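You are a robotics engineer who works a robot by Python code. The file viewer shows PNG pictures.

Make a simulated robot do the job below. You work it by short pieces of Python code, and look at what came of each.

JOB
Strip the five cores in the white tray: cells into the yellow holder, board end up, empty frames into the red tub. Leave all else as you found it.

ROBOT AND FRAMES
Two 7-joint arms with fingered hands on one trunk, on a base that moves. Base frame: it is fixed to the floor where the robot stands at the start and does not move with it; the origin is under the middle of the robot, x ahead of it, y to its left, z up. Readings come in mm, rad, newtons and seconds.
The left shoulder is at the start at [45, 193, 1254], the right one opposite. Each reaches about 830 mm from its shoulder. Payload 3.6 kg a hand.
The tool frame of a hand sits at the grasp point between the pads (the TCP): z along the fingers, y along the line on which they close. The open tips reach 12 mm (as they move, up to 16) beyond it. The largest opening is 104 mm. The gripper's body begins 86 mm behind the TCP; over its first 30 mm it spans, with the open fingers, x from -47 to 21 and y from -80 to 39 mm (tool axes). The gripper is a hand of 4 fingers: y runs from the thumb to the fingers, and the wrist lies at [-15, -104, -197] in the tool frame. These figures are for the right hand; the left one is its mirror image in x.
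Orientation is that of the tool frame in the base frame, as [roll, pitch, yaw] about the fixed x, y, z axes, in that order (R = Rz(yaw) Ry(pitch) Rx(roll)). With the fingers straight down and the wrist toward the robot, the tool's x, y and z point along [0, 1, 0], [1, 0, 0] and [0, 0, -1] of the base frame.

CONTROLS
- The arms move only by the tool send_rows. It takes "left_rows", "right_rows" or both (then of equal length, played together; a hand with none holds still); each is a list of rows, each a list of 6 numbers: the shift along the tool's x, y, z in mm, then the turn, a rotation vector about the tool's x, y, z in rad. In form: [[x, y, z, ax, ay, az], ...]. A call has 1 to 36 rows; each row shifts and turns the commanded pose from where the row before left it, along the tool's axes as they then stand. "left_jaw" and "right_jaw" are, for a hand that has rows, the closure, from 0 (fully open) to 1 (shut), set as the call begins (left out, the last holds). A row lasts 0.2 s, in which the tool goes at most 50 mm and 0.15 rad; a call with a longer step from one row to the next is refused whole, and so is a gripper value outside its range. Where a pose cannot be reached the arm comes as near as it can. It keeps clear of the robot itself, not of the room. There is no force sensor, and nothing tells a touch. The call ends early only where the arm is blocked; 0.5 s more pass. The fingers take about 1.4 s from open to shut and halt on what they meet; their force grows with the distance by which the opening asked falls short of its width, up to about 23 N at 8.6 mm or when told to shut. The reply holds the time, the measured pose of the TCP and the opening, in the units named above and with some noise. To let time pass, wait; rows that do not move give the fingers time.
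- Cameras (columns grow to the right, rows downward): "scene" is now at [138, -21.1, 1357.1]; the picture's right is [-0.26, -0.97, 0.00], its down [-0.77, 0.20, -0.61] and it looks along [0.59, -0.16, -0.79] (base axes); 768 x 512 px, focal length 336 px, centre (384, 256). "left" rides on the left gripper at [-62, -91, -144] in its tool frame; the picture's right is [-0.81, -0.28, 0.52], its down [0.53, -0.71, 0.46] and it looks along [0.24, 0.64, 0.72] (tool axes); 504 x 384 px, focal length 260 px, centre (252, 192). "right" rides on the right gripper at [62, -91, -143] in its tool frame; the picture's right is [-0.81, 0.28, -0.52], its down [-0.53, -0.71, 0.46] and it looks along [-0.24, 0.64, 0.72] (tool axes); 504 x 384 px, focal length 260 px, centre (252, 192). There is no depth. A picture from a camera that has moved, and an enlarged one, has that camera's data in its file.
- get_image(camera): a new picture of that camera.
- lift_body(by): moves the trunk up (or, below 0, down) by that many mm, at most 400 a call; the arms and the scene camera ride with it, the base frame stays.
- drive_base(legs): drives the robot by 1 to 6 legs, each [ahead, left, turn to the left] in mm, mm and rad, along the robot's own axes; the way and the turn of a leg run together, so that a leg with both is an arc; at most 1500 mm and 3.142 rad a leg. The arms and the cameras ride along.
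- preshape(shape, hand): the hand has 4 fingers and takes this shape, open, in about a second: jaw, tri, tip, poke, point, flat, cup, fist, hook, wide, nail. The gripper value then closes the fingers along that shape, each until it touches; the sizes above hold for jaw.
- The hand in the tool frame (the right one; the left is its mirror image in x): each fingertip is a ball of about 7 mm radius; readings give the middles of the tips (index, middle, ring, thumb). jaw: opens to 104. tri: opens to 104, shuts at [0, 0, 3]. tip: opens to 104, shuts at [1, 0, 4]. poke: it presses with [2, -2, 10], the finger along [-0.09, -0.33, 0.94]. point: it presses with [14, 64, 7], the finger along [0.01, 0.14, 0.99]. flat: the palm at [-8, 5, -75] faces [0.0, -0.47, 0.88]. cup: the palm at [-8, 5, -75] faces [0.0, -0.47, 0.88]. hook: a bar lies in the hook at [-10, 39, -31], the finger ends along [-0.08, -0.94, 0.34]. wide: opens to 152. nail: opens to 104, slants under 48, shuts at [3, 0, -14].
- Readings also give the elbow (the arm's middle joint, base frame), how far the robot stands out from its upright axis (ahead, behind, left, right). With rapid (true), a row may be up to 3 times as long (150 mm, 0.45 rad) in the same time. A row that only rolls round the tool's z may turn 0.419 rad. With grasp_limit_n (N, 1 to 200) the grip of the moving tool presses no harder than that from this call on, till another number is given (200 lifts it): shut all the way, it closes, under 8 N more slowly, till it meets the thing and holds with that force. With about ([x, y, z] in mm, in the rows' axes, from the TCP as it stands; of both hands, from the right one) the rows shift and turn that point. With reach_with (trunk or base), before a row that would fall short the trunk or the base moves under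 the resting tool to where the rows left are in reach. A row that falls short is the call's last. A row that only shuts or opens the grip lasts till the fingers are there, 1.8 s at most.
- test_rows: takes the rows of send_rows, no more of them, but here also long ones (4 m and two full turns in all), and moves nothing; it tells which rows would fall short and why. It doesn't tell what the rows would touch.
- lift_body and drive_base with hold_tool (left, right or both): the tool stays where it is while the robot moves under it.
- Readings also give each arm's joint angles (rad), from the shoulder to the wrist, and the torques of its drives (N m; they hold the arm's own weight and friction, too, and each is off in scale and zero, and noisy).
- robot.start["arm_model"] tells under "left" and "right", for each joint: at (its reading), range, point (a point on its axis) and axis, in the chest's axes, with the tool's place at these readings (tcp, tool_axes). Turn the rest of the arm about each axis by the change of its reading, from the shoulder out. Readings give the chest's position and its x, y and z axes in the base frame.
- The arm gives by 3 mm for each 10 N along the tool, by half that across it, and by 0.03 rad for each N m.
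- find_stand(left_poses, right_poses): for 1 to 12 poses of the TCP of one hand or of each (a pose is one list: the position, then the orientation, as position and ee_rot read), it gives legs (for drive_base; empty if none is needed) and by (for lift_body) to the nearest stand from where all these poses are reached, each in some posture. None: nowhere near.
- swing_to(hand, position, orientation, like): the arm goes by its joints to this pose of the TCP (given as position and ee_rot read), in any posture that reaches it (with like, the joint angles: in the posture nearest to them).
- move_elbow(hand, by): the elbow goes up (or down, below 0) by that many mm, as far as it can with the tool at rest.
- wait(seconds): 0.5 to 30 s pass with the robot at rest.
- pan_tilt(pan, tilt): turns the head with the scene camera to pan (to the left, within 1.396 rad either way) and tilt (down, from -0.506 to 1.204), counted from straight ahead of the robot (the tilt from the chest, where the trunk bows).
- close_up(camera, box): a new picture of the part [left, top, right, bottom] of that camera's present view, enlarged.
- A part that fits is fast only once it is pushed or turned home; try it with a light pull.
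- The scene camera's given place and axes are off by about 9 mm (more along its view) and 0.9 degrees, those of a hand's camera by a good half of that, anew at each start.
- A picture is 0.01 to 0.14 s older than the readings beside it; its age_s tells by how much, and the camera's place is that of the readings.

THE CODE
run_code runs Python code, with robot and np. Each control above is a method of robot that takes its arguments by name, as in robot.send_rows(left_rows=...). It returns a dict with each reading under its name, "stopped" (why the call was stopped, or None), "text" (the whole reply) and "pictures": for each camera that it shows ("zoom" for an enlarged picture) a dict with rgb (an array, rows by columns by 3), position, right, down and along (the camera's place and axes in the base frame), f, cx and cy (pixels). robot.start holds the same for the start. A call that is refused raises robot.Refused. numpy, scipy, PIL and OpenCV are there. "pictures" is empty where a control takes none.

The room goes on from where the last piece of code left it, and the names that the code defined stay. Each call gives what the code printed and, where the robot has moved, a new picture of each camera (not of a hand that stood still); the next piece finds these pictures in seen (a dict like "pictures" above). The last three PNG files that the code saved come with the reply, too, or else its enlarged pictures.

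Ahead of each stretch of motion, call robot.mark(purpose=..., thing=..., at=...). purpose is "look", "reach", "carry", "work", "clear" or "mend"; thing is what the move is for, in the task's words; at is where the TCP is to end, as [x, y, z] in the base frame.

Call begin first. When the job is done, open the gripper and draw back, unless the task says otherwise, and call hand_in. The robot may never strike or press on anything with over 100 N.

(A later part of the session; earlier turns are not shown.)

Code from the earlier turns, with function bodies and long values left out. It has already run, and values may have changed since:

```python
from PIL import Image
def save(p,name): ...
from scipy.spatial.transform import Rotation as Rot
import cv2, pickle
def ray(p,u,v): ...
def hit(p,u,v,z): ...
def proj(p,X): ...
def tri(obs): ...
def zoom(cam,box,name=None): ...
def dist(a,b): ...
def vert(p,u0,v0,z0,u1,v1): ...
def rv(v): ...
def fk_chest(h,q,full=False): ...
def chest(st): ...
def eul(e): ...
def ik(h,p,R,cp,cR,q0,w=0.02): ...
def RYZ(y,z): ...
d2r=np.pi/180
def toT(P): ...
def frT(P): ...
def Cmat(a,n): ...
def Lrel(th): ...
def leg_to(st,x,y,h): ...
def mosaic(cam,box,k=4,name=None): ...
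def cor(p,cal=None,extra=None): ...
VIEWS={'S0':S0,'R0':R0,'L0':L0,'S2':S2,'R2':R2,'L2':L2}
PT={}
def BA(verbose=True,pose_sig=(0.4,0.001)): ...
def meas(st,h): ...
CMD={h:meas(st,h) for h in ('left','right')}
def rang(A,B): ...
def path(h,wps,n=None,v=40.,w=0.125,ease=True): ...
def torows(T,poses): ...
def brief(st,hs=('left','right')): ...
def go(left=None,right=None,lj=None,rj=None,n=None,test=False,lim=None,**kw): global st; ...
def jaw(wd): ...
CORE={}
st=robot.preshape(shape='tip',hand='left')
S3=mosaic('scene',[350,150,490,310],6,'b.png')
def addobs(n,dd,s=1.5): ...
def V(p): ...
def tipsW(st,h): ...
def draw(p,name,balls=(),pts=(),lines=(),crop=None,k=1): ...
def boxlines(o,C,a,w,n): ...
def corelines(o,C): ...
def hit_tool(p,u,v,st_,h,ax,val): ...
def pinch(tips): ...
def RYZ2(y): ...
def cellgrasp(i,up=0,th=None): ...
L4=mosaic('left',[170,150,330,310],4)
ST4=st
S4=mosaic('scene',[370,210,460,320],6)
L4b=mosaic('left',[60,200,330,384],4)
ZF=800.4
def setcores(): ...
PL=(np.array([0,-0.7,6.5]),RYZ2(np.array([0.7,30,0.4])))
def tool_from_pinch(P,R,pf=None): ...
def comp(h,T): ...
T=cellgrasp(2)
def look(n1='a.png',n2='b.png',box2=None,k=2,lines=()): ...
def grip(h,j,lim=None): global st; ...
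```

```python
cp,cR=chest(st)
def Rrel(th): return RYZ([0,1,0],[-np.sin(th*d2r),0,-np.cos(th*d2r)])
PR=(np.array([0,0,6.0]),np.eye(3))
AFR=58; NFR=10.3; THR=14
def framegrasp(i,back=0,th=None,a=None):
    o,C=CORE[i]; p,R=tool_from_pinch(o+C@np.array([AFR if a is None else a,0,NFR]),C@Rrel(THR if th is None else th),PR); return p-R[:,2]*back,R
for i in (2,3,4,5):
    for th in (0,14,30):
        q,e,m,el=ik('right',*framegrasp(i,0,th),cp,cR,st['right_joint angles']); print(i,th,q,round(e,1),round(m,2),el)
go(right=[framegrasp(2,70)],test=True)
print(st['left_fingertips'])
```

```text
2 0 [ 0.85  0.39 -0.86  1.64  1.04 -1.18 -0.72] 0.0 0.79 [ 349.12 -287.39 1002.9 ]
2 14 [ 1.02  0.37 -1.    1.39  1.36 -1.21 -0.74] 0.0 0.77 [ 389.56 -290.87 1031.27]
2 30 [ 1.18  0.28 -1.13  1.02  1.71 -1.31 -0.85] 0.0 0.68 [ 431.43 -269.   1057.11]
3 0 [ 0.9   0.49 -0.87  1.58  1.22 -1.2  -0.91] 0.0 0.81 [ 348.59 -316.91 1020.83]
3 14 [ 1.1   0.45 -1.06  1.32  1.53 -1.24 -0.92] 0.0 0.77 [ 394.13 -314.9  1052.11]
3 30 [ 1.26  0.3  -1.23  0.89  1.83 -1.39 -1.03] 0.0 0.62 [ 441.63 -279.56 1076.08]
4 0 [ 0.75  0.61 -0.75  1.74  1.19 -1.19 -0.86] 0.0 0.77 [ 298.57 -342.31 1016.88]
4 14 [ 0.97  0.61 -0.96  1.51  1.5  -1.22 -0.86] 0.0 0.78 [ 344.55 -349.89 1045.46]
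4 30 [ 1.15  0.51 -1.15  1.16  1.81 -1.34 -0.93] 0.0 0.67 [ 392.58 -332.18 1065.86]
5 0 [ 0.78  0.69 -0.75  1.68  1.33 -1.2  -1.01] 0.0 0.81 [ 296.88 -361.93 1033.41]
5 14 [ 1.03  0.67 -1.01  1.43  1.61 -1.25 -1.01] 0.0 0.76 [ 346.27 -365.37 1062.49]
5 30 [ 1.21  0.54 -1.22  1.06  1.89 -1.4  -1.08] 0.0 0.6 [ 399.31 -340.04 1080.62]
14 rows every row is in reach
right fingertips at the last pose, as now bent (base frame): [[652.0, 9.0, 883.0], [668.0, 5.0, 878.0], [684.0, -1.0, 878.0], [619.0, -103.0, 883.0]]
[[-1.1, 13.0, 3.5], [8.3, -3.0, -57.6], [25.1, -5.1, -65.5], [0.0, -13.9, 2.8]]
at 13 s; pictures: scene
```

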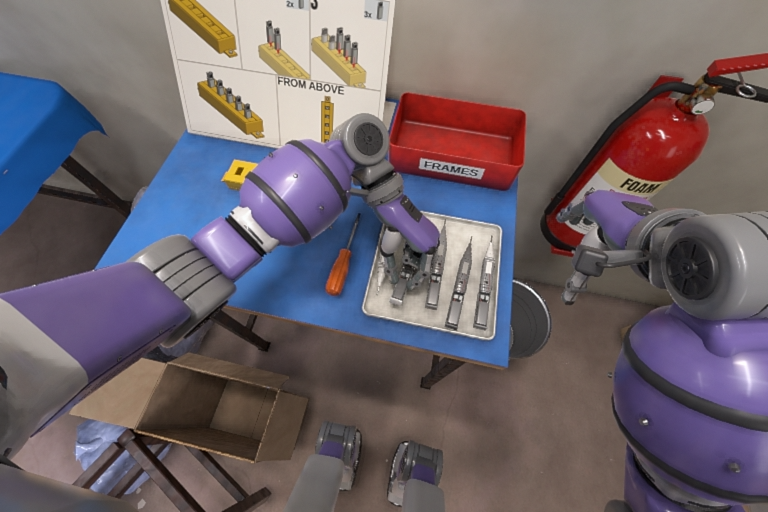

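```python
def slerp(A,B,t): return A@rv(Rot.from_matrix(A.T@B).as_rotvec()*t)
Tg=framegrasp(2)
robot.mark(purpose="reach",thing="frame of the second core, to hold it down",at=[float(v) for v in Tg[0]])
st=robot.preshape(shape='tri',hand='right'); print(st['right_fingertips'],st['right_gripper_width'])
THL=10
TL=comp('left',cellgrasp(2,0.3,THL))
Th=framegrasp(2,45)
wp=(np.array([640,-125,915.]),slerp(CMD['right'][1],Th[1],0.75))
go(left=[TL],right=[wp,Th],test=True)
go(left=[TL],right=[wp,Th],rj=jaw(30))
print(st['right_fingertips'],st['left_fingertips'])
R5=mosaic('right',[130,130,350,340],4,'a.png'); ST5=st
S5=mosaic('scene',[365,190,480,320],6,'b.png')
```

```text
[[8.8, 58.3, 3.1], [-9.1, 58.1, 4.2], [-24.9, -7.8, -51.3], [-0.1, -58.9, 1.4]] 102.1
14 rows every row is in reach
left fingertips at the last pose, as now bent (base frame): [[546.0, -30.0, 817.0], [571.0, -21.0, 875.0], [588.0, -25.0, 879.0], [556.0, -5.0, 816.0]]
right fingertips at the last pose, as now bent (base frame): [[644.0, 12.0, 859.0], [660.0, 7.0, 854.0], [665.0, -65.0, 904.0], [614.0, -101.0, 858.0]]
t 17.2 stopped None
left [553.  -18.6 820. ] err [ 1.43 -1.84 -0.44] [-0.15 -0.1   0.02] w 15.9 q [ 0.67  0.37 -0.65  1.71  1.14 -1.51 -0.91] tq [11.52  0.51  4.84  5.96  0.82  0.25 -0.21]
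right [633.6 -46.  860.1] err [ 0.77 -0.58 -0.09] [-0.25 -0.11  0.04] w 31.2 q [ 0.89  0.2  -0.6   1.45  1.1  -1.54 -0.76] tq [10.17 -1.76  4.49  4.82  0.61  0.45  0.03]
[[9.0, 22.1, 3.8], [-7.6, 21.8, 4.6], [-24.5, -6.9, -55.0], [-0.1, -22.5, 2.6]] [[-1.1, 13.0, 3.5], [8.3, -3.0, -57.6], [25.1, -5.1, -65.5], [-0.1, -14.4, 2.3]]
at 17 s; pictures: scene, right, left, a.png, b.png
```

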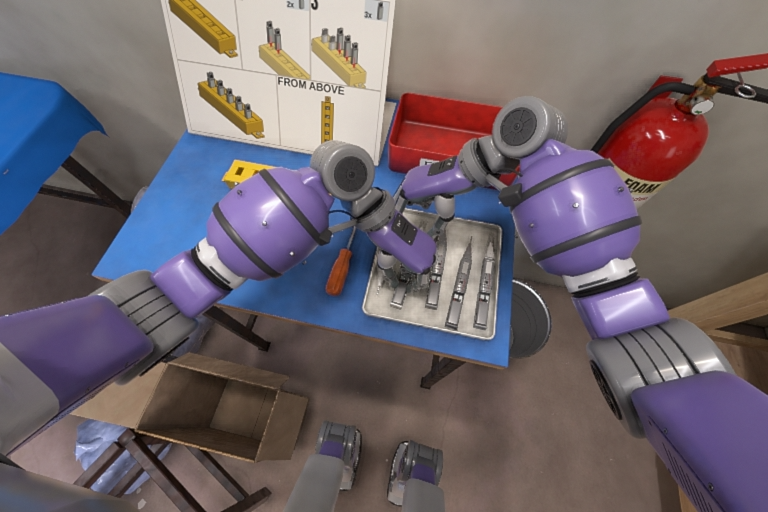

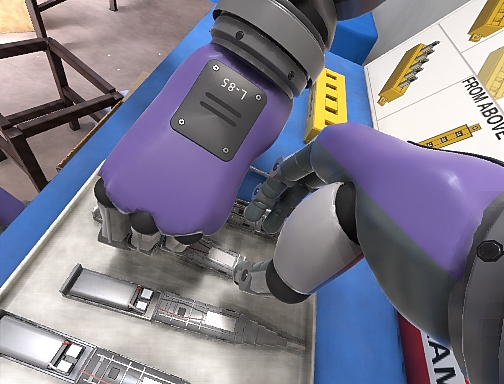

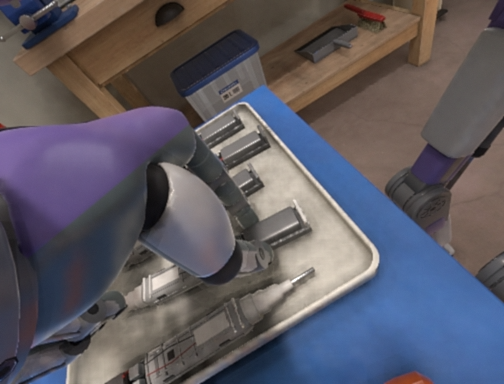

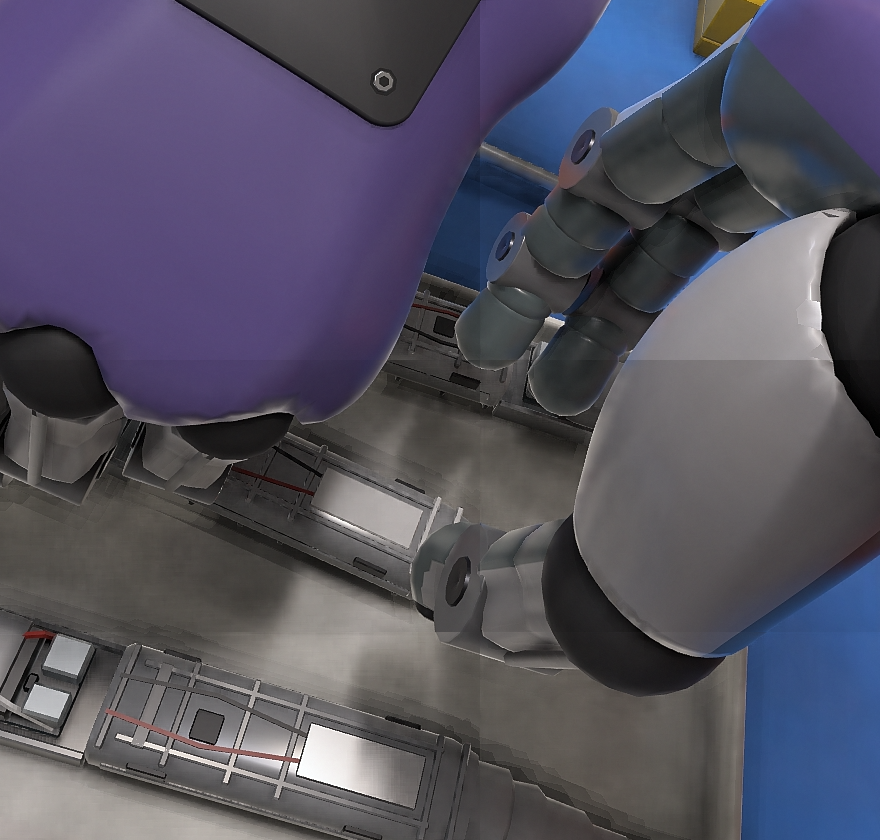

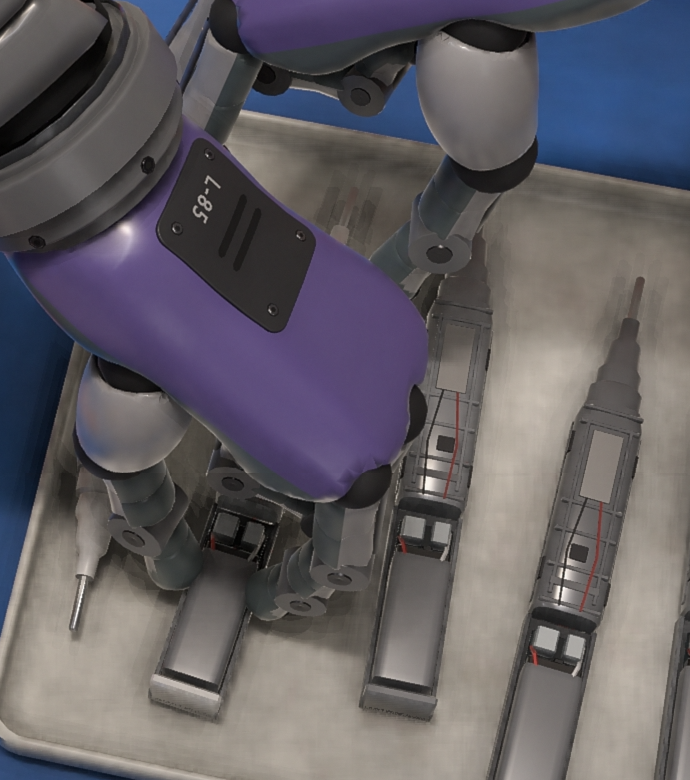

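```python
VIEWS.update(R5=R5,S5=S5)
addobs('R5',dict(r3=(70,657),w3=(47,703),c3=(207,725),l3=(362,766.5)))
addobs('S5',dict(t1=(75,627),r3=(413,527),w3=(440,530),c3=(445,442),l3=(455,355),t4=(639,278),l4=(600,465),c4=(578.5,552),r4=(546,638),w4=(573,645)))
R5b=mosaic('right',[0,280,200,384],4,'a.png')
R5h=mosaic('right',[290,55,365,150],6,'b.png')
S5h=mosaic('scene',[205,140,300,205],6,'c.png')
BA()
X=hit(V(R5),368.5,509,PT['l2'][2]); print(X,X-PT['l2'])
```

```text
scene [ 6.43 -4.22  6.2 ] [-0.66  0.41 -0.38] sd [1.98 2.02 1.67] [0.18 0.19 0.14]
left [-0.72  4.46  3.91] [-0.19  0.03  0.29] sd [0.87 1.29 1.24] [0.14 0.15 0.12]
right [-0.57 -2.71 -2.04] [-0.37 -0.69 -0.07] sd [1.11 1.3  1.39] [0.18 0.21 0.16]
L0 rms 0.73 max 2.0 t1 [ 0.31 -0.05 -0.02] [0.01 0.04 0.01]
L2 rms 0.74 max 2.2 l1 [-0.07 -0.03  0.1 ] [0.02 0.01 0.01]
L3 rms 0.62 max 1.7 r1 [-0.44  0.63 -0.34] [-0.07 -0.07 -0.04]
L4b rms 0.91 max 1.7 r1 [ 0.15 -0.39  0.28] [0.02 0.01 0.02]
R0 rms 0.71 max 1.4 c1 [-0.22  0.25  0.06] [-0.04 -0.03 -0.02]
R2 rms 0.87 max 2.6 l2 [ 0.2   0.08 -0.24] [0.   0.01 0.01]
R5 rms 0.75 max 1.3 c3 [ 0.01 -0.4   0.16] [0.03 0.   0.01]
S0 rms 0.6 max 1.5 l5 [-0.03 -0.05  0.07] [-0.01 -0.01 -0.01]
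S2 rms 0.71 max 1.8 w3 [ 0.02  0.1  -0.15] [-0.01  0.01 -0.  ]
S3 rms 1.05 max 4.8 c5 [ 0.08 -0.12  0.2 ] [ 0.02 -0.    0.  ]
S5 rms 0.74 max 1.9 t1 [-0.03  0.04 -0.1 ] [-0.01  0.    0.01]
F1 [794.46 -62.21 853.49] [1.39 0.84 2.31]
F2 [ 765.2  -178.52  854.98] [1.26 0.98 2.29]
F3 [ 765.97 -179.5   826.26] [1.34 1.03 2.4 ]
F4 [794.43 -62.34 826.06] [1.44 0.86 2.41]
c1 [634.32   3.51 817.73] [0.51 0.57 1.99]
c2 [592.78 -30.21 817.67] [0.51 0.53 1.96]
c3 [591.15 -83.22 817.73] [0.54 0.52 1.97]
c4 [ 556.64 -117.28  818.08] [0.63 0.53 2.04]
c5 [ 555.18 -159.59  819.29] [0.85 0.63 2.38]
l1 [606.96   9.37 817.46] [0.48 0.54 1.97]
l2 [618.59 -40.45 818.13] [0.51 0.56 1.91]
l3 [618.7  -89.02 818.31] [0.54 0.56 1.99]
l4 [ 582.24 -126.66  819.5 ] [0.77 0.58 2.24]
l5 [ 581.82 -166.75  819.63] [0.88 0.68 2.24]
r1 [659.86  -6.39 814.26] [0.56 0.62 1.94]
r2 [568.41 -19.08 814.88] [0.47 0.52 2.04]
r3 [566.57 -72.11 815.25] [0.5  0.5  1.93]
r4 [ 532.3  -105.51  816.08] [0.53 0.51 1.99]
r5 [ 531.11 -148.96  815.87] [0.58 0.58 2.06]
t1 [539.84  24.03 810.44] [0.5  0.48 1.88]
t2 [683.57 -63.37 810.38] [0.66 0.65 2.03]
t3 [ 685.23 -105.26  810.63] [0.7  0.69 2.04]
t4 [ 648.23 -149.14  810.46] [0.7  0.68 2.03]
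t5 [ 648.18 -185.81  811.53] [1.41 0.82 2.55]
w1 [660.62   1.36 817.19] [0.68 0.68 2.47]
w2 [565.8  -26.37 815.44] [0.47 0.52 2.03]
w3 [564.55 -79.78 815.81] [0.5  0.5  1.94]
w4 [ 530.39 -113.12  815.26] [0.54 0.52 2.  ]
w5 [ 529.54 -156.65  815.13] [0.59 0.6  2.07]
[618.17 -41.75 818.13] [-0.42 -1.3   0.  ]
at 17 s; pictures: a.png, b.png, c.png
```

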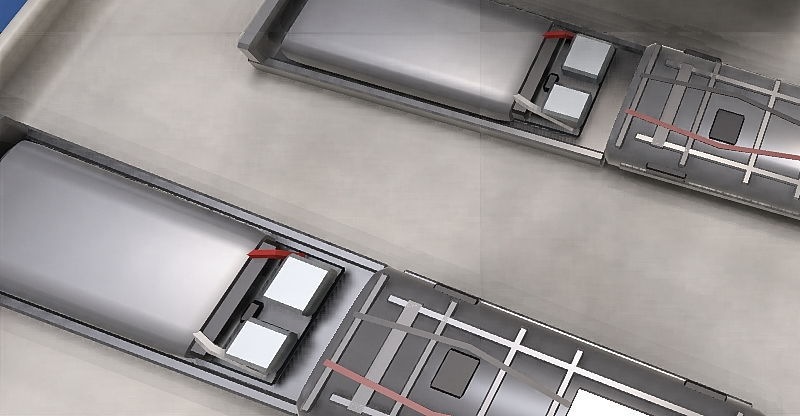

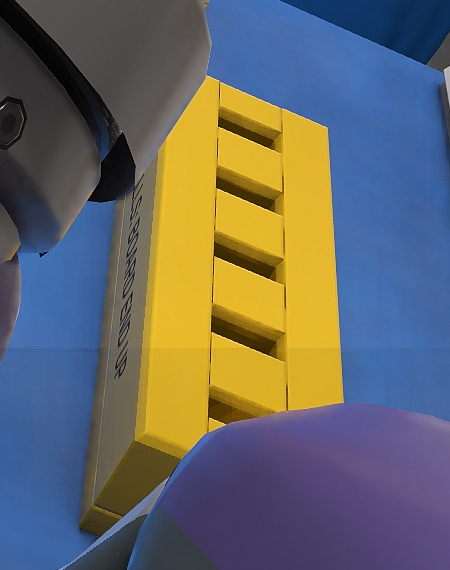

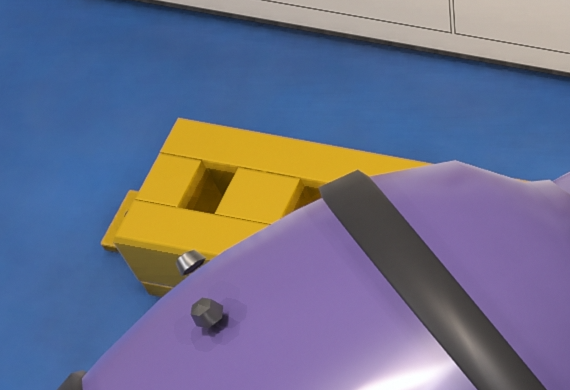

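```python
L4['ex']=L4b['ex']; S4['ex']=S3['ex']
for nm,obs,s_,j in (('i4',[(V(L4),305,254.5),(V(S4),274,451)],ST4,0),('t4',[(V(L4),383,465),(V(S4),122,404.5)],ST4,3)):
    X,e=tri(obs); p,R=meas(s_,'left'); print(nm,R.T@(X-p))
ZF=801.8; setcores()
PL=(np.array([0,-0.5,5.0]),PL[1]); PR=(np.array([0,0,5.0]),np.eye(3)); NFR=10.6; AFR=56
Tg=framegrasp(2); Tg=(Tg[0]+[-0.4,-1.3,0],Tg[1])
go(right=[comp('right',Tg)],test=True)
go(right=[comp('right',Tg)],v=14)
print(meas(st,'right')[0]-Tg[0])
R6=mosaic('right',[130,130,350,340],4,'a.png')
L6=mosaic('left',[30,220,200,384],4,'b.png')
```

```text
i4 [ 0.15 20.69  4.89]
t4 [ -0.45 -22.35   4.62]
3 rows every row is in reach
right fingertips at the last pose, as now bent (base frame): [[618.0, -19.0, 816.0], [634.0, -24.0, 812.0], [654.0, -62.0, 864.0], [612.0, -64.0, 814.0]]
t 18.5 stopped None
right [622.2 -42.5 821.7] err [ 2.25 -0.2   4.36] [ 0.47 -0.69 -0.11] w 31.3 q [ 0.83  0.2  -0.61  1.4   1.09 -1.46 -0.84] tq [ 7.02  0.81  1.65  3.03 -0.22 -0.2  -0.04]
[1.48 0.38 4.45]
at 19 s; pictures: scene, right, a.png, b.png
```

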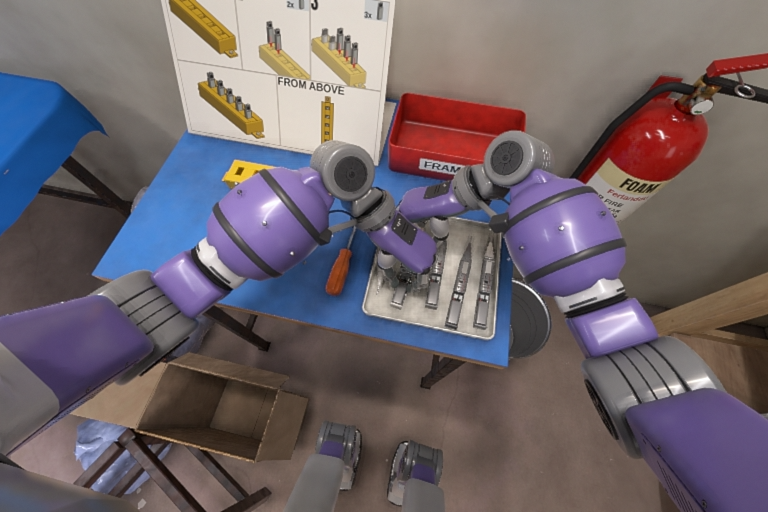

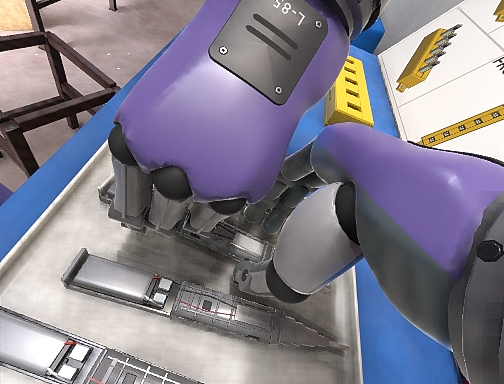

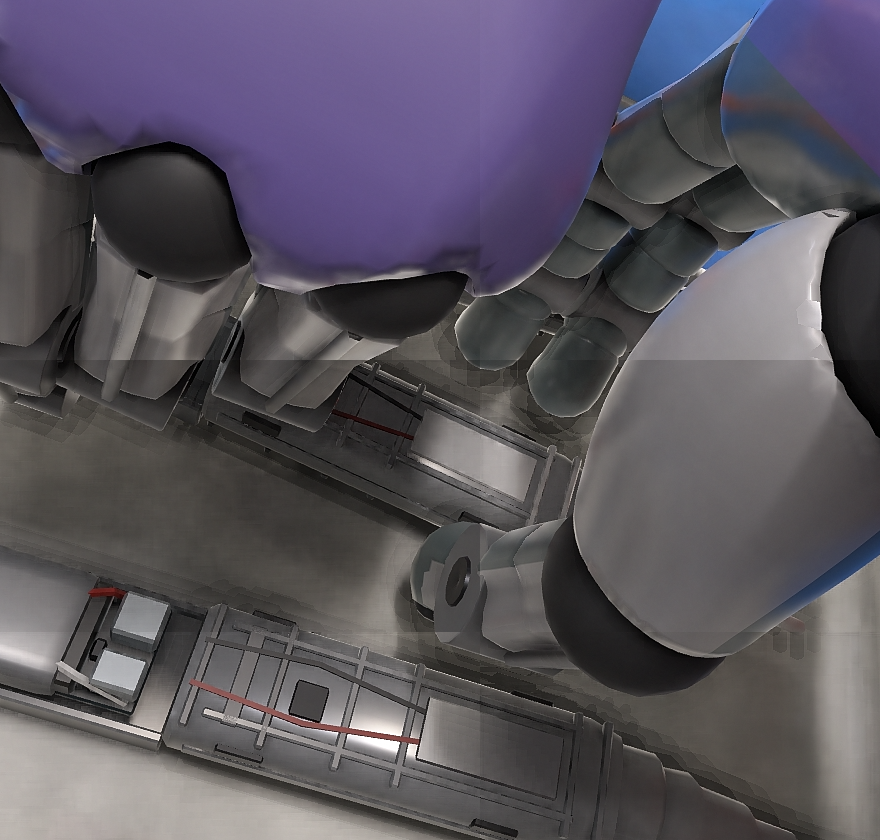

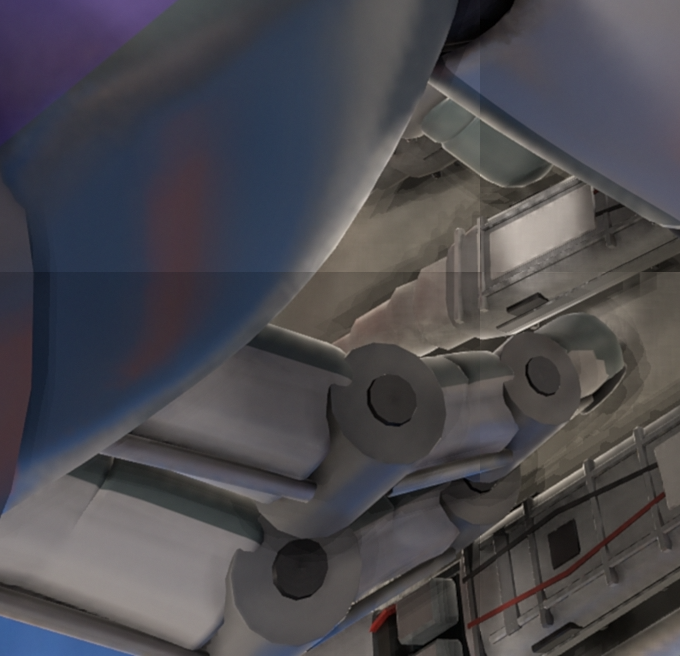

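```python
brief(st); ST6=st; print(st['right_fingertips'],tipsW(st,'right'))
print('label2',tri([(V(L6),540,231),(V(R6),476,455)]),PT['l2'])
print('index',tri([(V(L6),590,355),(V(R6),490,332)]))
print('thumb',tri([(V(L6),500,150),(V(R6),455,570)]))
for k,(p,u,v) in dict(c1=(L6,564,545),c3=(R6,309,700),r3=(R6,139,621),w3=(R6,117,675)).items(): print(k,proj(V(p),PT[k]),(u,v))
Z=zoom('left',[115,280,199,360]); Z['cam']='left'; draw(Z,'a.png',[(t,7) for t in tipsW(st,'right')],list(PT.values()),k=2)
Z=zoom('right',[225,185,309,260]); Z['cam']='right'; draw(Z,'b.png',[(t,7) for t in tipsW(st,'right')],list(PT.values()),k=2)
```

```text
t 18.5 stopped None
left [552.6 -18.8 820.1] err [ 1.03 -2.04 -0.34] [-0.15 -0.1   0.02] w 16.0 q [ 0.67  0.37 -0.65  1.71  1.14 -1.51 -0.91] tq [10.47 -0.08  4.52  5.68  0.73  0.28 -0.17]
right [622.2 -42.5 821.7] err [ 2.25 -0.2   4.36] [ 0.47 -0.69 -0.11] w 31.3 q [ 0.83  0.2  -0.61  1.4   1.09 -1.46 -0.84] tq [ 7.02  0.81  1.65  3.03 -0.22 -0.2  -0.04]
[[9.0, 22.1, 3.8], [-8.4, 22.1, 3.9], [-24.5, -6.9, -55.0], [-0.1, -22.5, 2.6]] [[620.44 -18.43 820.47]
 [636.39 -23.97 816.26]
 [654.41 -61.91 869.23]
 [614.26 -63.51 818.81]]
label2 (array([617.48, -42.04, 817.15]), [0.3, 0.3]) [618.59 -40.45 818.13]
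index (array([620.13, -16.34, 816.89]), [1.4, 1.4])
thumb (array([615.19, -62.5 , 817.69]), [1.7, 1.7])
c1 [554.37 540.06] (564, 545)
c3 [309.8  698.59] (309, 700)
r3 [143.82 616.03] (139, 621)
w3 [120.53 669.24] (117, 675)
at 19 s; pictures: a.png, b.png
```

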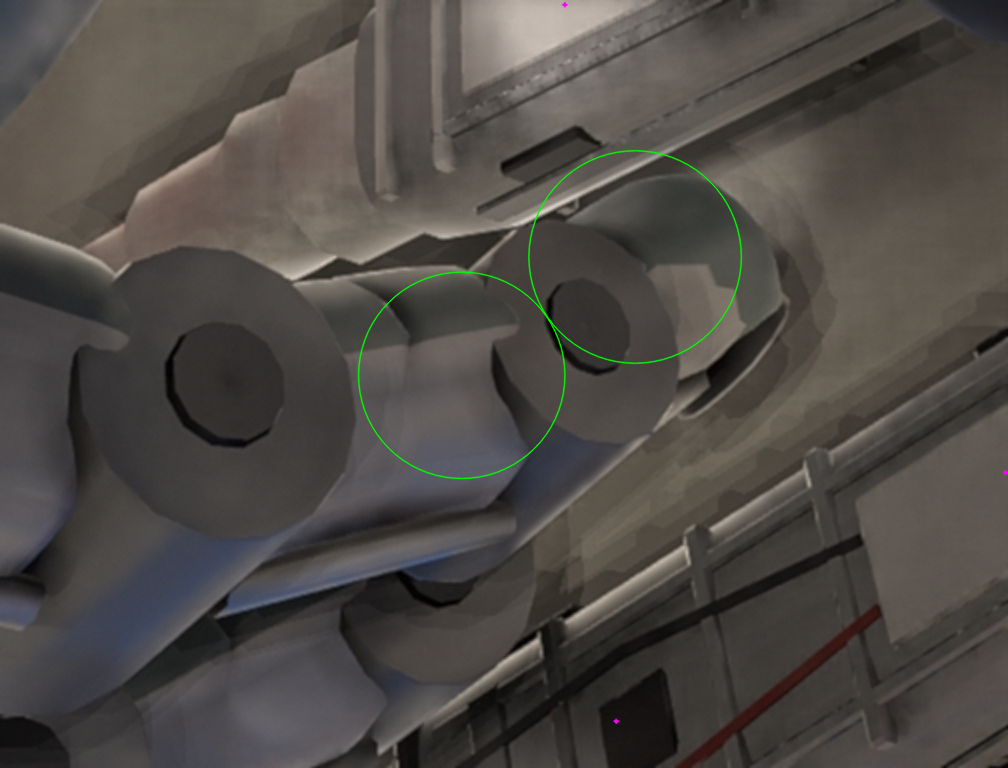

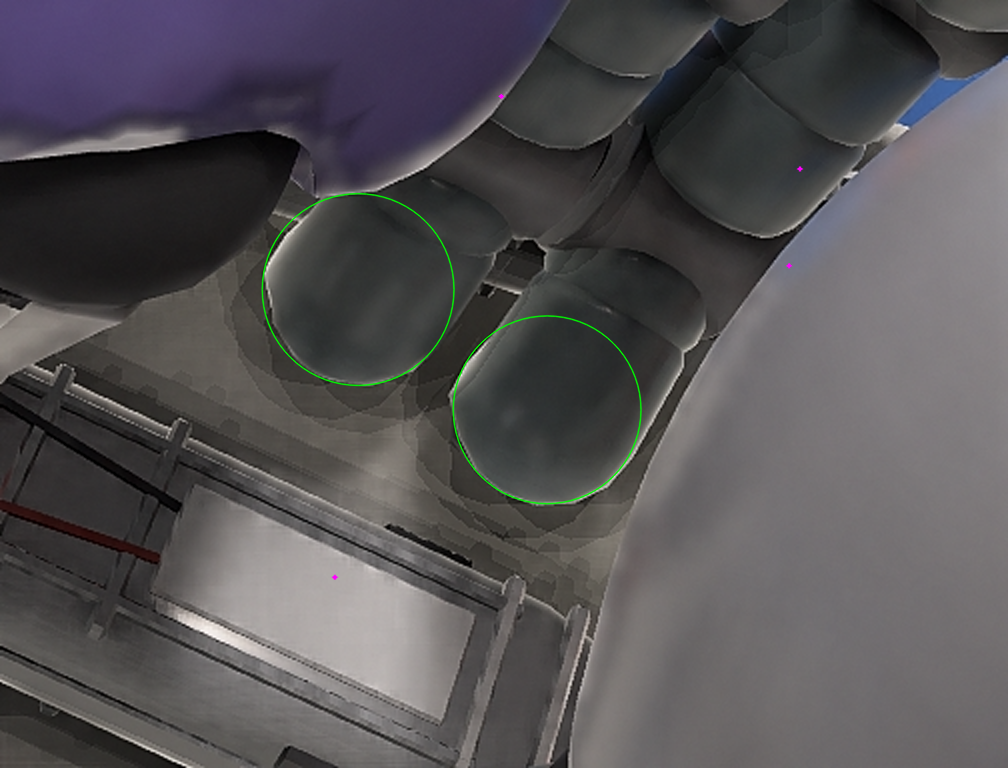

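```python
def jac(st_,h):
    cp_,cR_=chest(st_); p,R,P,Ax=fk_chest(h,st_[h+'_joint angles'],True); Ax=Ax@cR_.T; P=P@cR_.T; p=cR_@p
    return np.vstack([np.cross(Ax,p-P).T/1000,Ax.T])
def wrench(s0,s1,h):
    J=jac(s1,h); dt=np.array(s1[h+'_joint torques'])-np.array(s0[h+'_joint torques']); w=1/np.array([.6,.6,.4,.4,.12,.12,.05])
    F=np.linalg.lstsq((-J.T[:,:3])*w[:,None],dt*w,rcond=None)[0]; W=np.linalg.lstsq((-J.T)*w[:,None],dt*w,rcond=None)[0]
    return F,dt+J.T[:,:3]@F,W
print(wrench(ST5,ST6,'right')); print(wrench(ST5,ST6,'left'))
o1,C1=CORE[1]; p,R=meas(st,'right')
for nm,x in dict(mDIP=[-8,33,-8],iDIP=[9,33,-8],mtip=[-8,22,5.5],ttip=[0,-22.5,4],tDIP=[0,-33,-15]).items(): print(nm,'in core1',C1.T@(p+R@np.array(x)-o1),'in core3',CORE[3][1].T@(p+R@np.array(x)-CORE[3][0]))
Z=zoom('left',[110,310,194,374]); Z['cam']='left'; im=(255*(Z['rgb']/255.)**0.6).astype(np.uint8); Image.fromarray(cv2.resize(im,None,fx=2,fy=2,interpolation=cv2.INTER_CUBIC)).save('a.png')
S6=mosaic('scene',[385,170,490,270],6,'b.png')
R6b=mosaic('right',[220,90,340,230],6,'c.png')
```

```text
(array([2.37, 0.22, 7.79]), array([ 0.69,  0.92, -1.01,  0.51, -0.01,  0.04,  0.01]), array([ 4.92, -0.42,  6.5 ,  0.35,  0.51,  0.31]))
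(array([0.64, 0.84, 1.87]), array([-0.31, -0.38,  0.23,  0.04, -0.06,  0.  ,  0.05]), array([ 0.98,  0.89,  1.74, -0.05,  0.1 , -0.09]))
mDIP in core1 [14.96 15.74 26.28] in core3 [59.89 77.77 26.28]
iDIP in core1 [31.37 13.81 30.3 ] in core3 [43.45 79.32 30.3 ]
mtip in core1 [19.44 26.08 13.  ] in core3 [55.65 67.33 13.  ]
ttip in core1 [32.2  69.4  15.67] in core3 [43.91 23.72 15.67]
tDIP in core1 [29.03 80.64 33.97] in core3 [47.33 12.56 33.97]
at 19 s; pictures: a.png, b.png, c.png
```

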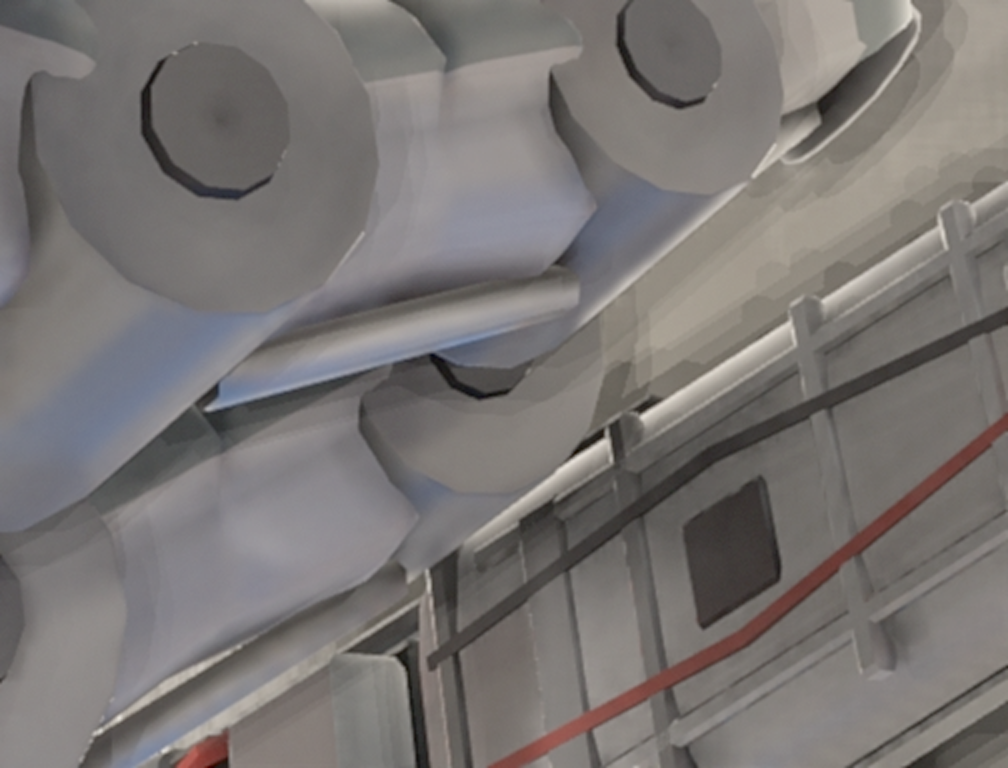

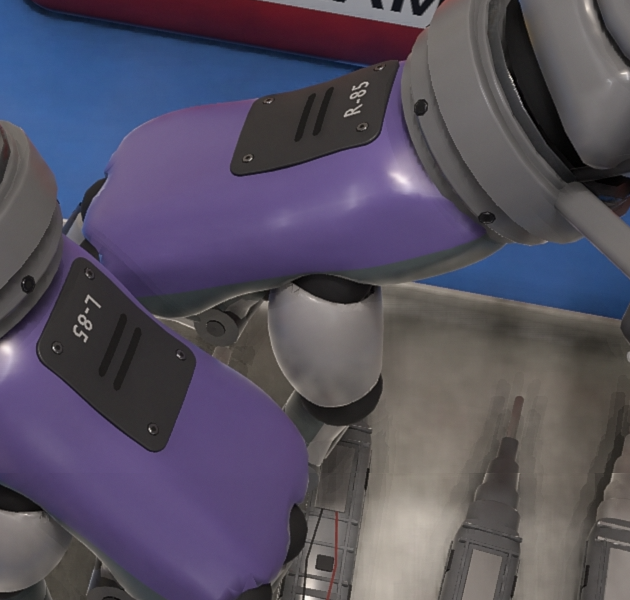

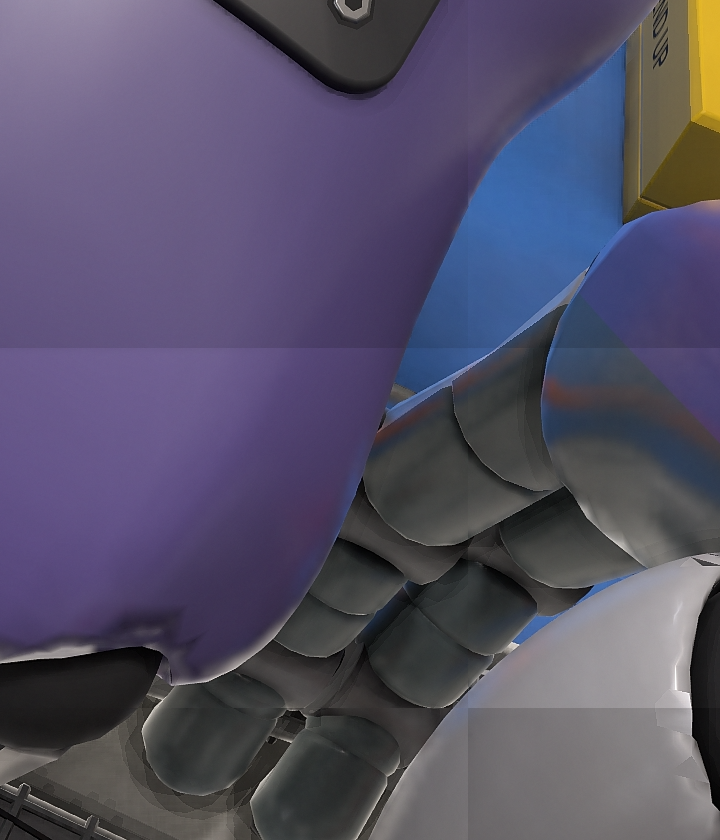

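```python
robot.mark(purpose="work",thing="grip and hold the frame down",at=[float(v) for v in Tg[0]+[0,0,1.5]])
go(right=[(CMD['right'][0]+[0,-0.8,1.5],CMD['right'][1])],n=3,rj=jaw(22.5)); print(wrench(ST5,st,'right'))
ST7=st
L7=mosaic('left',[30,220,200,384],4,'b.png')
R7=mosaic('right',[130,130,350,340],4,'a.png')
```

```text
t 20.2 stopped None
right [621.2 -42.3 819. ] err [1.25 0.8  0.16] [ 0.13 -0.15 -0.04] w 22.2 q [ 0.83  0.2  -0.61  1.4   1.09 -1.47 -0.83] tq [ 9.44 -1.5   3.29  4.3   0.59 -0.01  0.03]
(array([ 1.96, -0.13,  1.53]), array([ 0.67, -0.03, -0.47,  0.01,  0.  , -0.03, -0.03]), array([ 0.13, -0.95,  1.56,  0.18, -0.35, -0.29]))
at 20 s; pictures: scene, right, b.png, a.png
```

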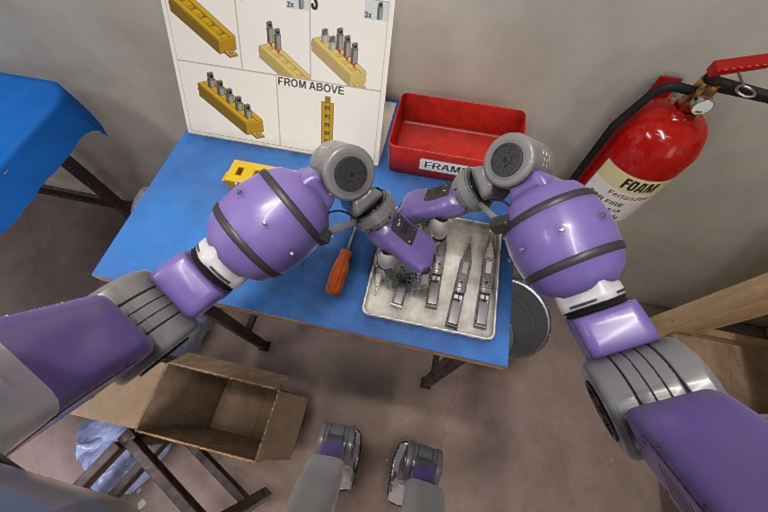

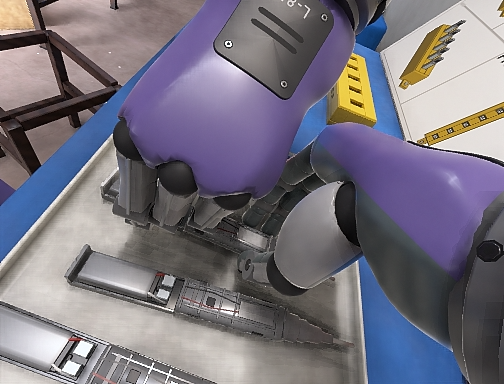

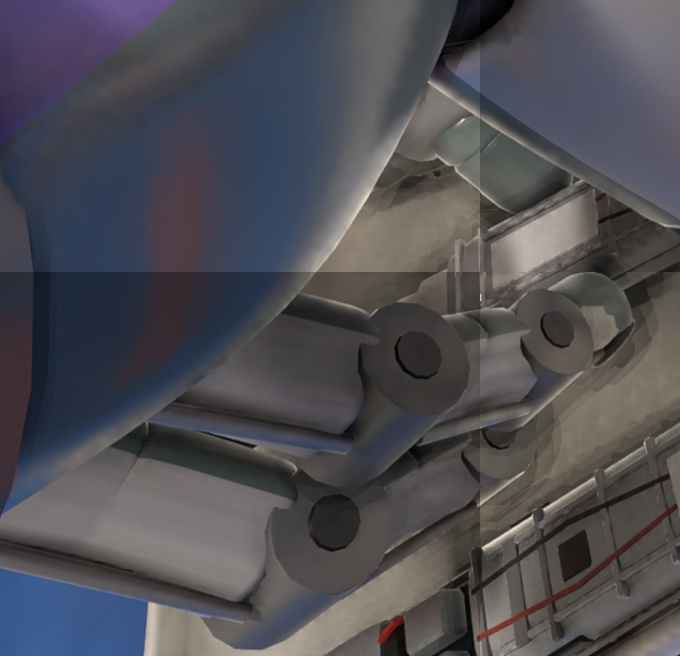

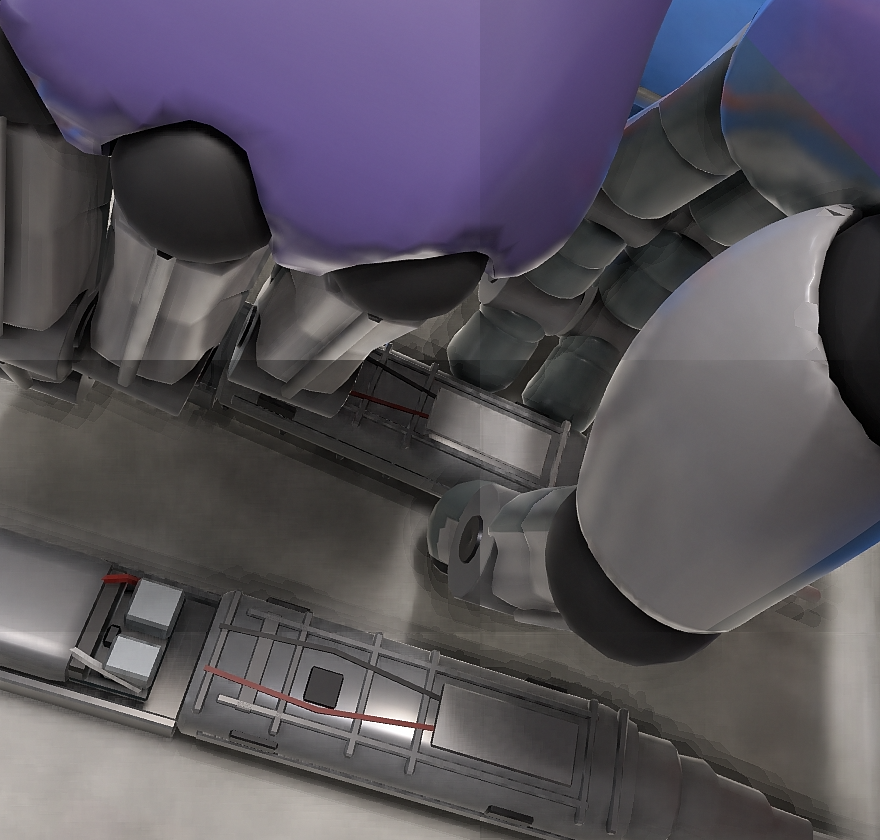

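```python
grip('right',1,20); ST8=st
robot.mark(purpose="work",thing="pull the cell out of its frame",at=[float(v) for v in CMD['left'][0]+[0,0,14]])
go(left=[(CMD['left'][0]+[0,0,14],CMD['left'][1])],right=[(CMD['right'][0]+[0,0,-1.5],CMD['right'][1])],n=5,lim=18)
print('L',wrench(ST8,st,'left')[0],'R',wrench(ST8,st,'right')[0])
Z,Z2=look()
R8=mosaic('right',[80,150,300,300],4,'c.png')
```

```text
t 21.2 stopped None
right [621.1 -42.3 818.7] err [ 1.15  0.8  -0.14] [ 0.09 -0.07 -0.14] w 20.0 q [ 0.83  0.2  -0.61  1.4   1.09 -1.47 -0.83] tq [ 9.9  -1.44  3.68  4.53  0.7   0.19  0.01]
[[9.4, 16.2, 2.8], [-9.0, 15.9, 3.3], [-24.6, -4.7, -64.0], [0.7, -13.4, 1.7]]
t 22.7 stopped None
left [554.8 -18.  831.4] err [ 3.23 -1.24 -3.04] [-0.21 -0.08  0.03] w 12.6 q [ 0.68  0.38 -0.64  1.75  1.15 -1.53 -0.88] tq [11.55 -1.56  4.17  7.34  1.75  0.08 -0.08]
right [621.1 -42.1 820.8] err [1.15 1.   3.46] [ 0.22 -0.06  0.06] w 18.0 q [ 0.83  0.2  -0.61  1.4   1.09 -1.47 -0.83] tq [ 8.5  -0.13  2.79  3.63 -0.18  0.83 -0.13]
L [ 2.76  0.59 -4.57] R [-3.1  -0.92  6.51]
at 23 s; pictures: scene, right, left, a.png, b.png, c.png
```

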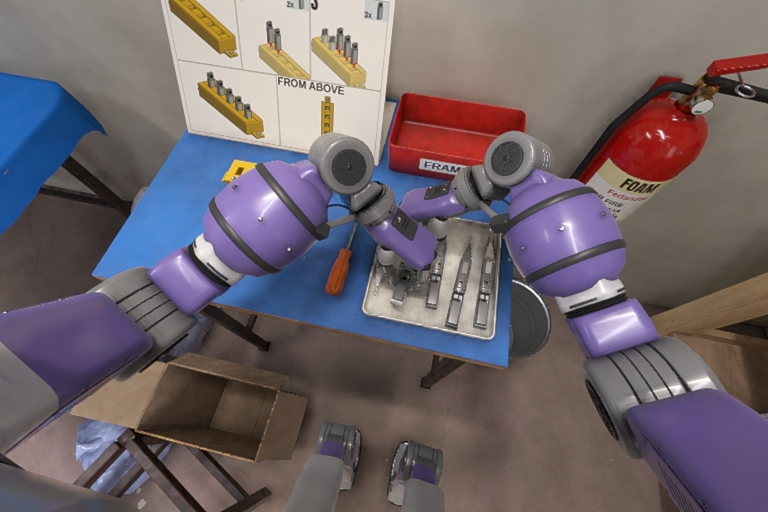

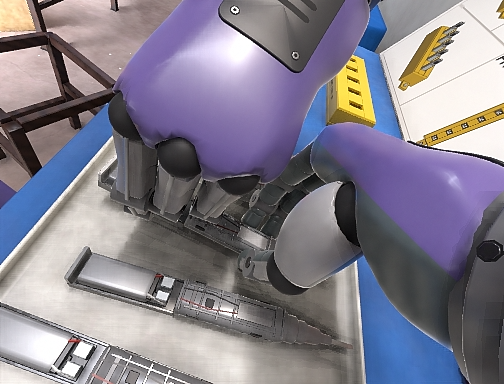

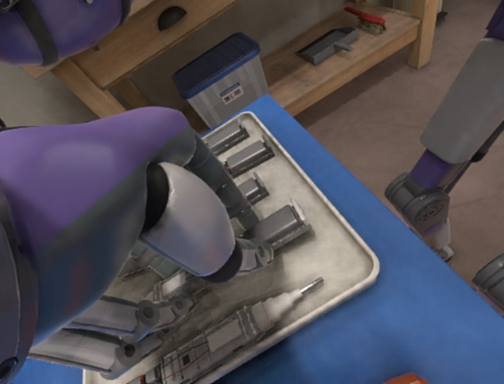

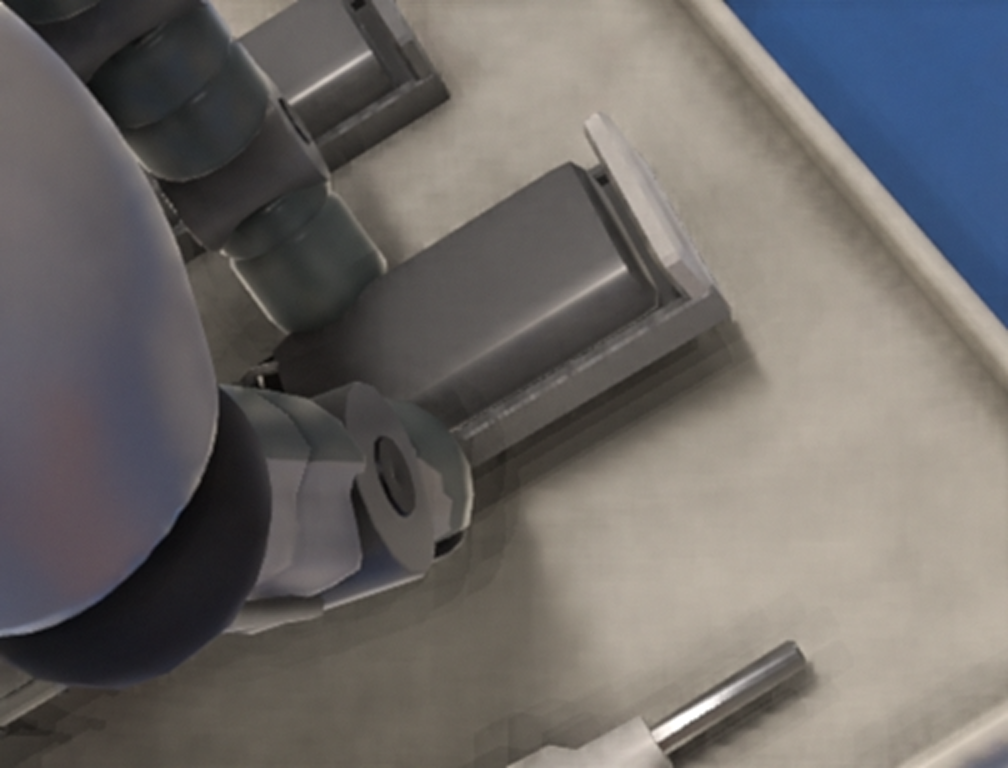

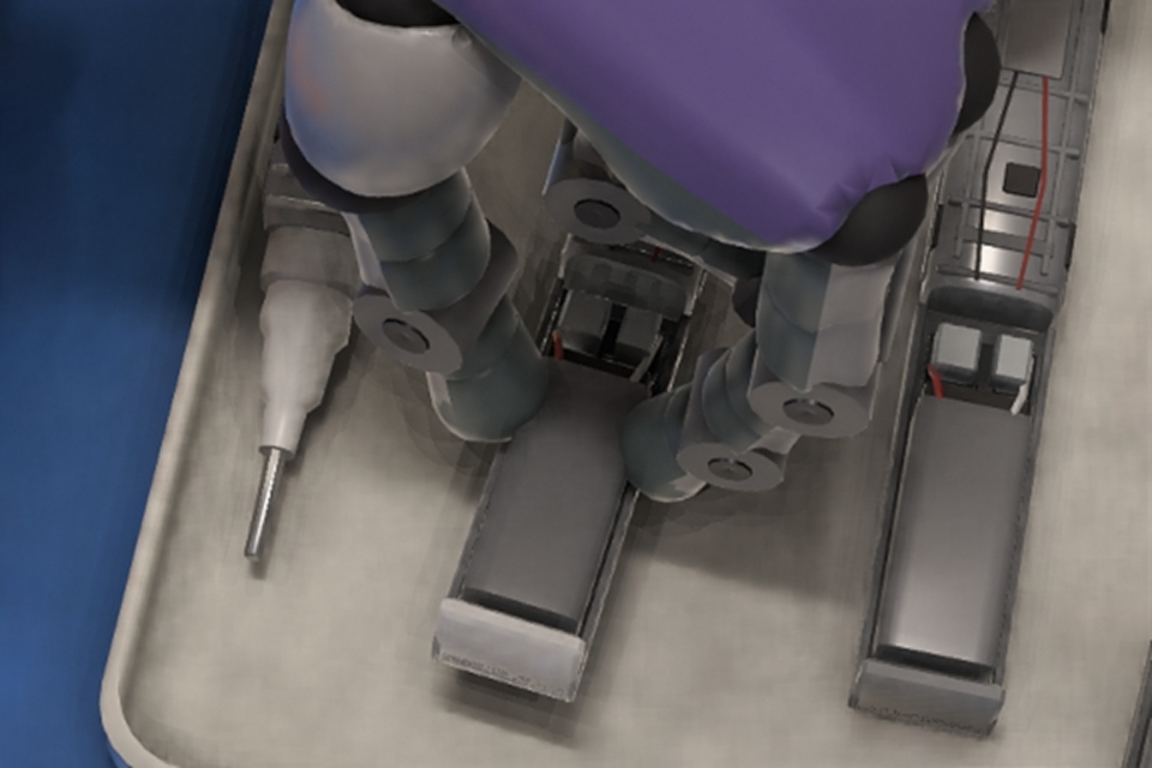

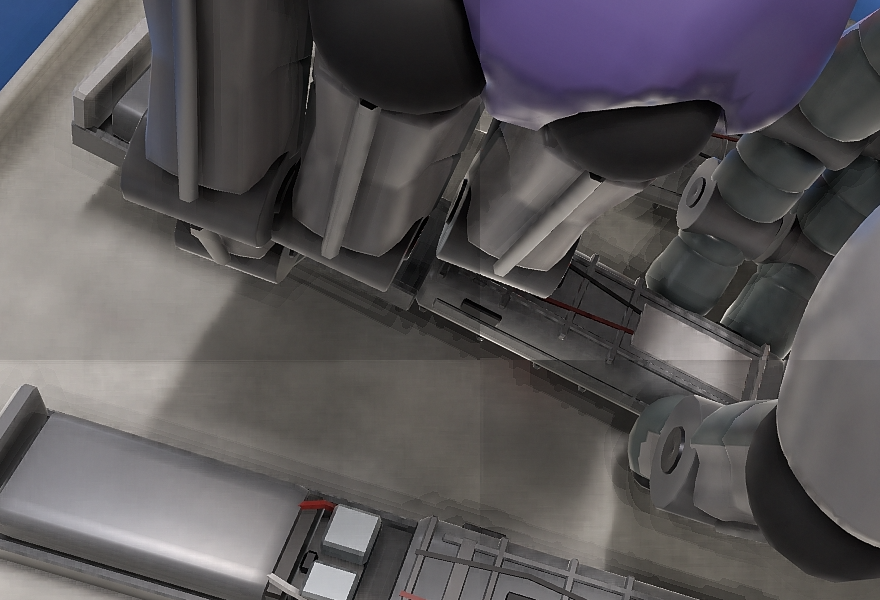

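```python
ST9=st
go(left=[(CMD['left'][0]+[1,0,5],CMD['left'][1])],right=[(CMD['right'][0]+[0,0,-4],CMD['right'][1])],n=4)
print('L',wrench(ST8,st,'left')[0],'R',wrench(ST8,st,'right')[0],st['left_fingertips'],st['right_fingertips'])
Z,Z2=look()
R8=mosaic('right',[80,150,380,330],4,'c.png')
```

```text
t 23.9 stopped None
left [552.7 -19.1 835.9] err [ 0.13 -2.34 -3.54] [-0.06 -0.02  0.01] w 12.1 q [ 0.69  0.38 -0.64  1.75  1.15 -1.54 -0.87] tq [12.79 -2.73  5.27  8.93  2.15  0.19  0.06]
right [621.6 -42.  820.7] err [1.65 1.1  7.36] [ 0.44 -0.26 -0.01] w 18.0 q [ 0.83  0.2  -0.61  1.4   1.09 -1.47 -0.84] tq [ 6.2   2.11  0.9   1.97 -0.95  0.62 -0.26]
L [ 2.56  0.17 -9.84] R [-2.66 -0.81 13.37] [[-1.1, 12.0, 4.5], [8.0, -3.3, -58.9], [25.5, -3.7, -66.0], [0.4, -12.6, 3.9]] [[8.9, 15.5, 3.9], [-8.7, 15.0, 3.2], [-25.2, -4.1, -65.2], [1.1, -13.8, 1.8]]
at 24 s; pictures: scene, left, a.png, b.png, c.png
```

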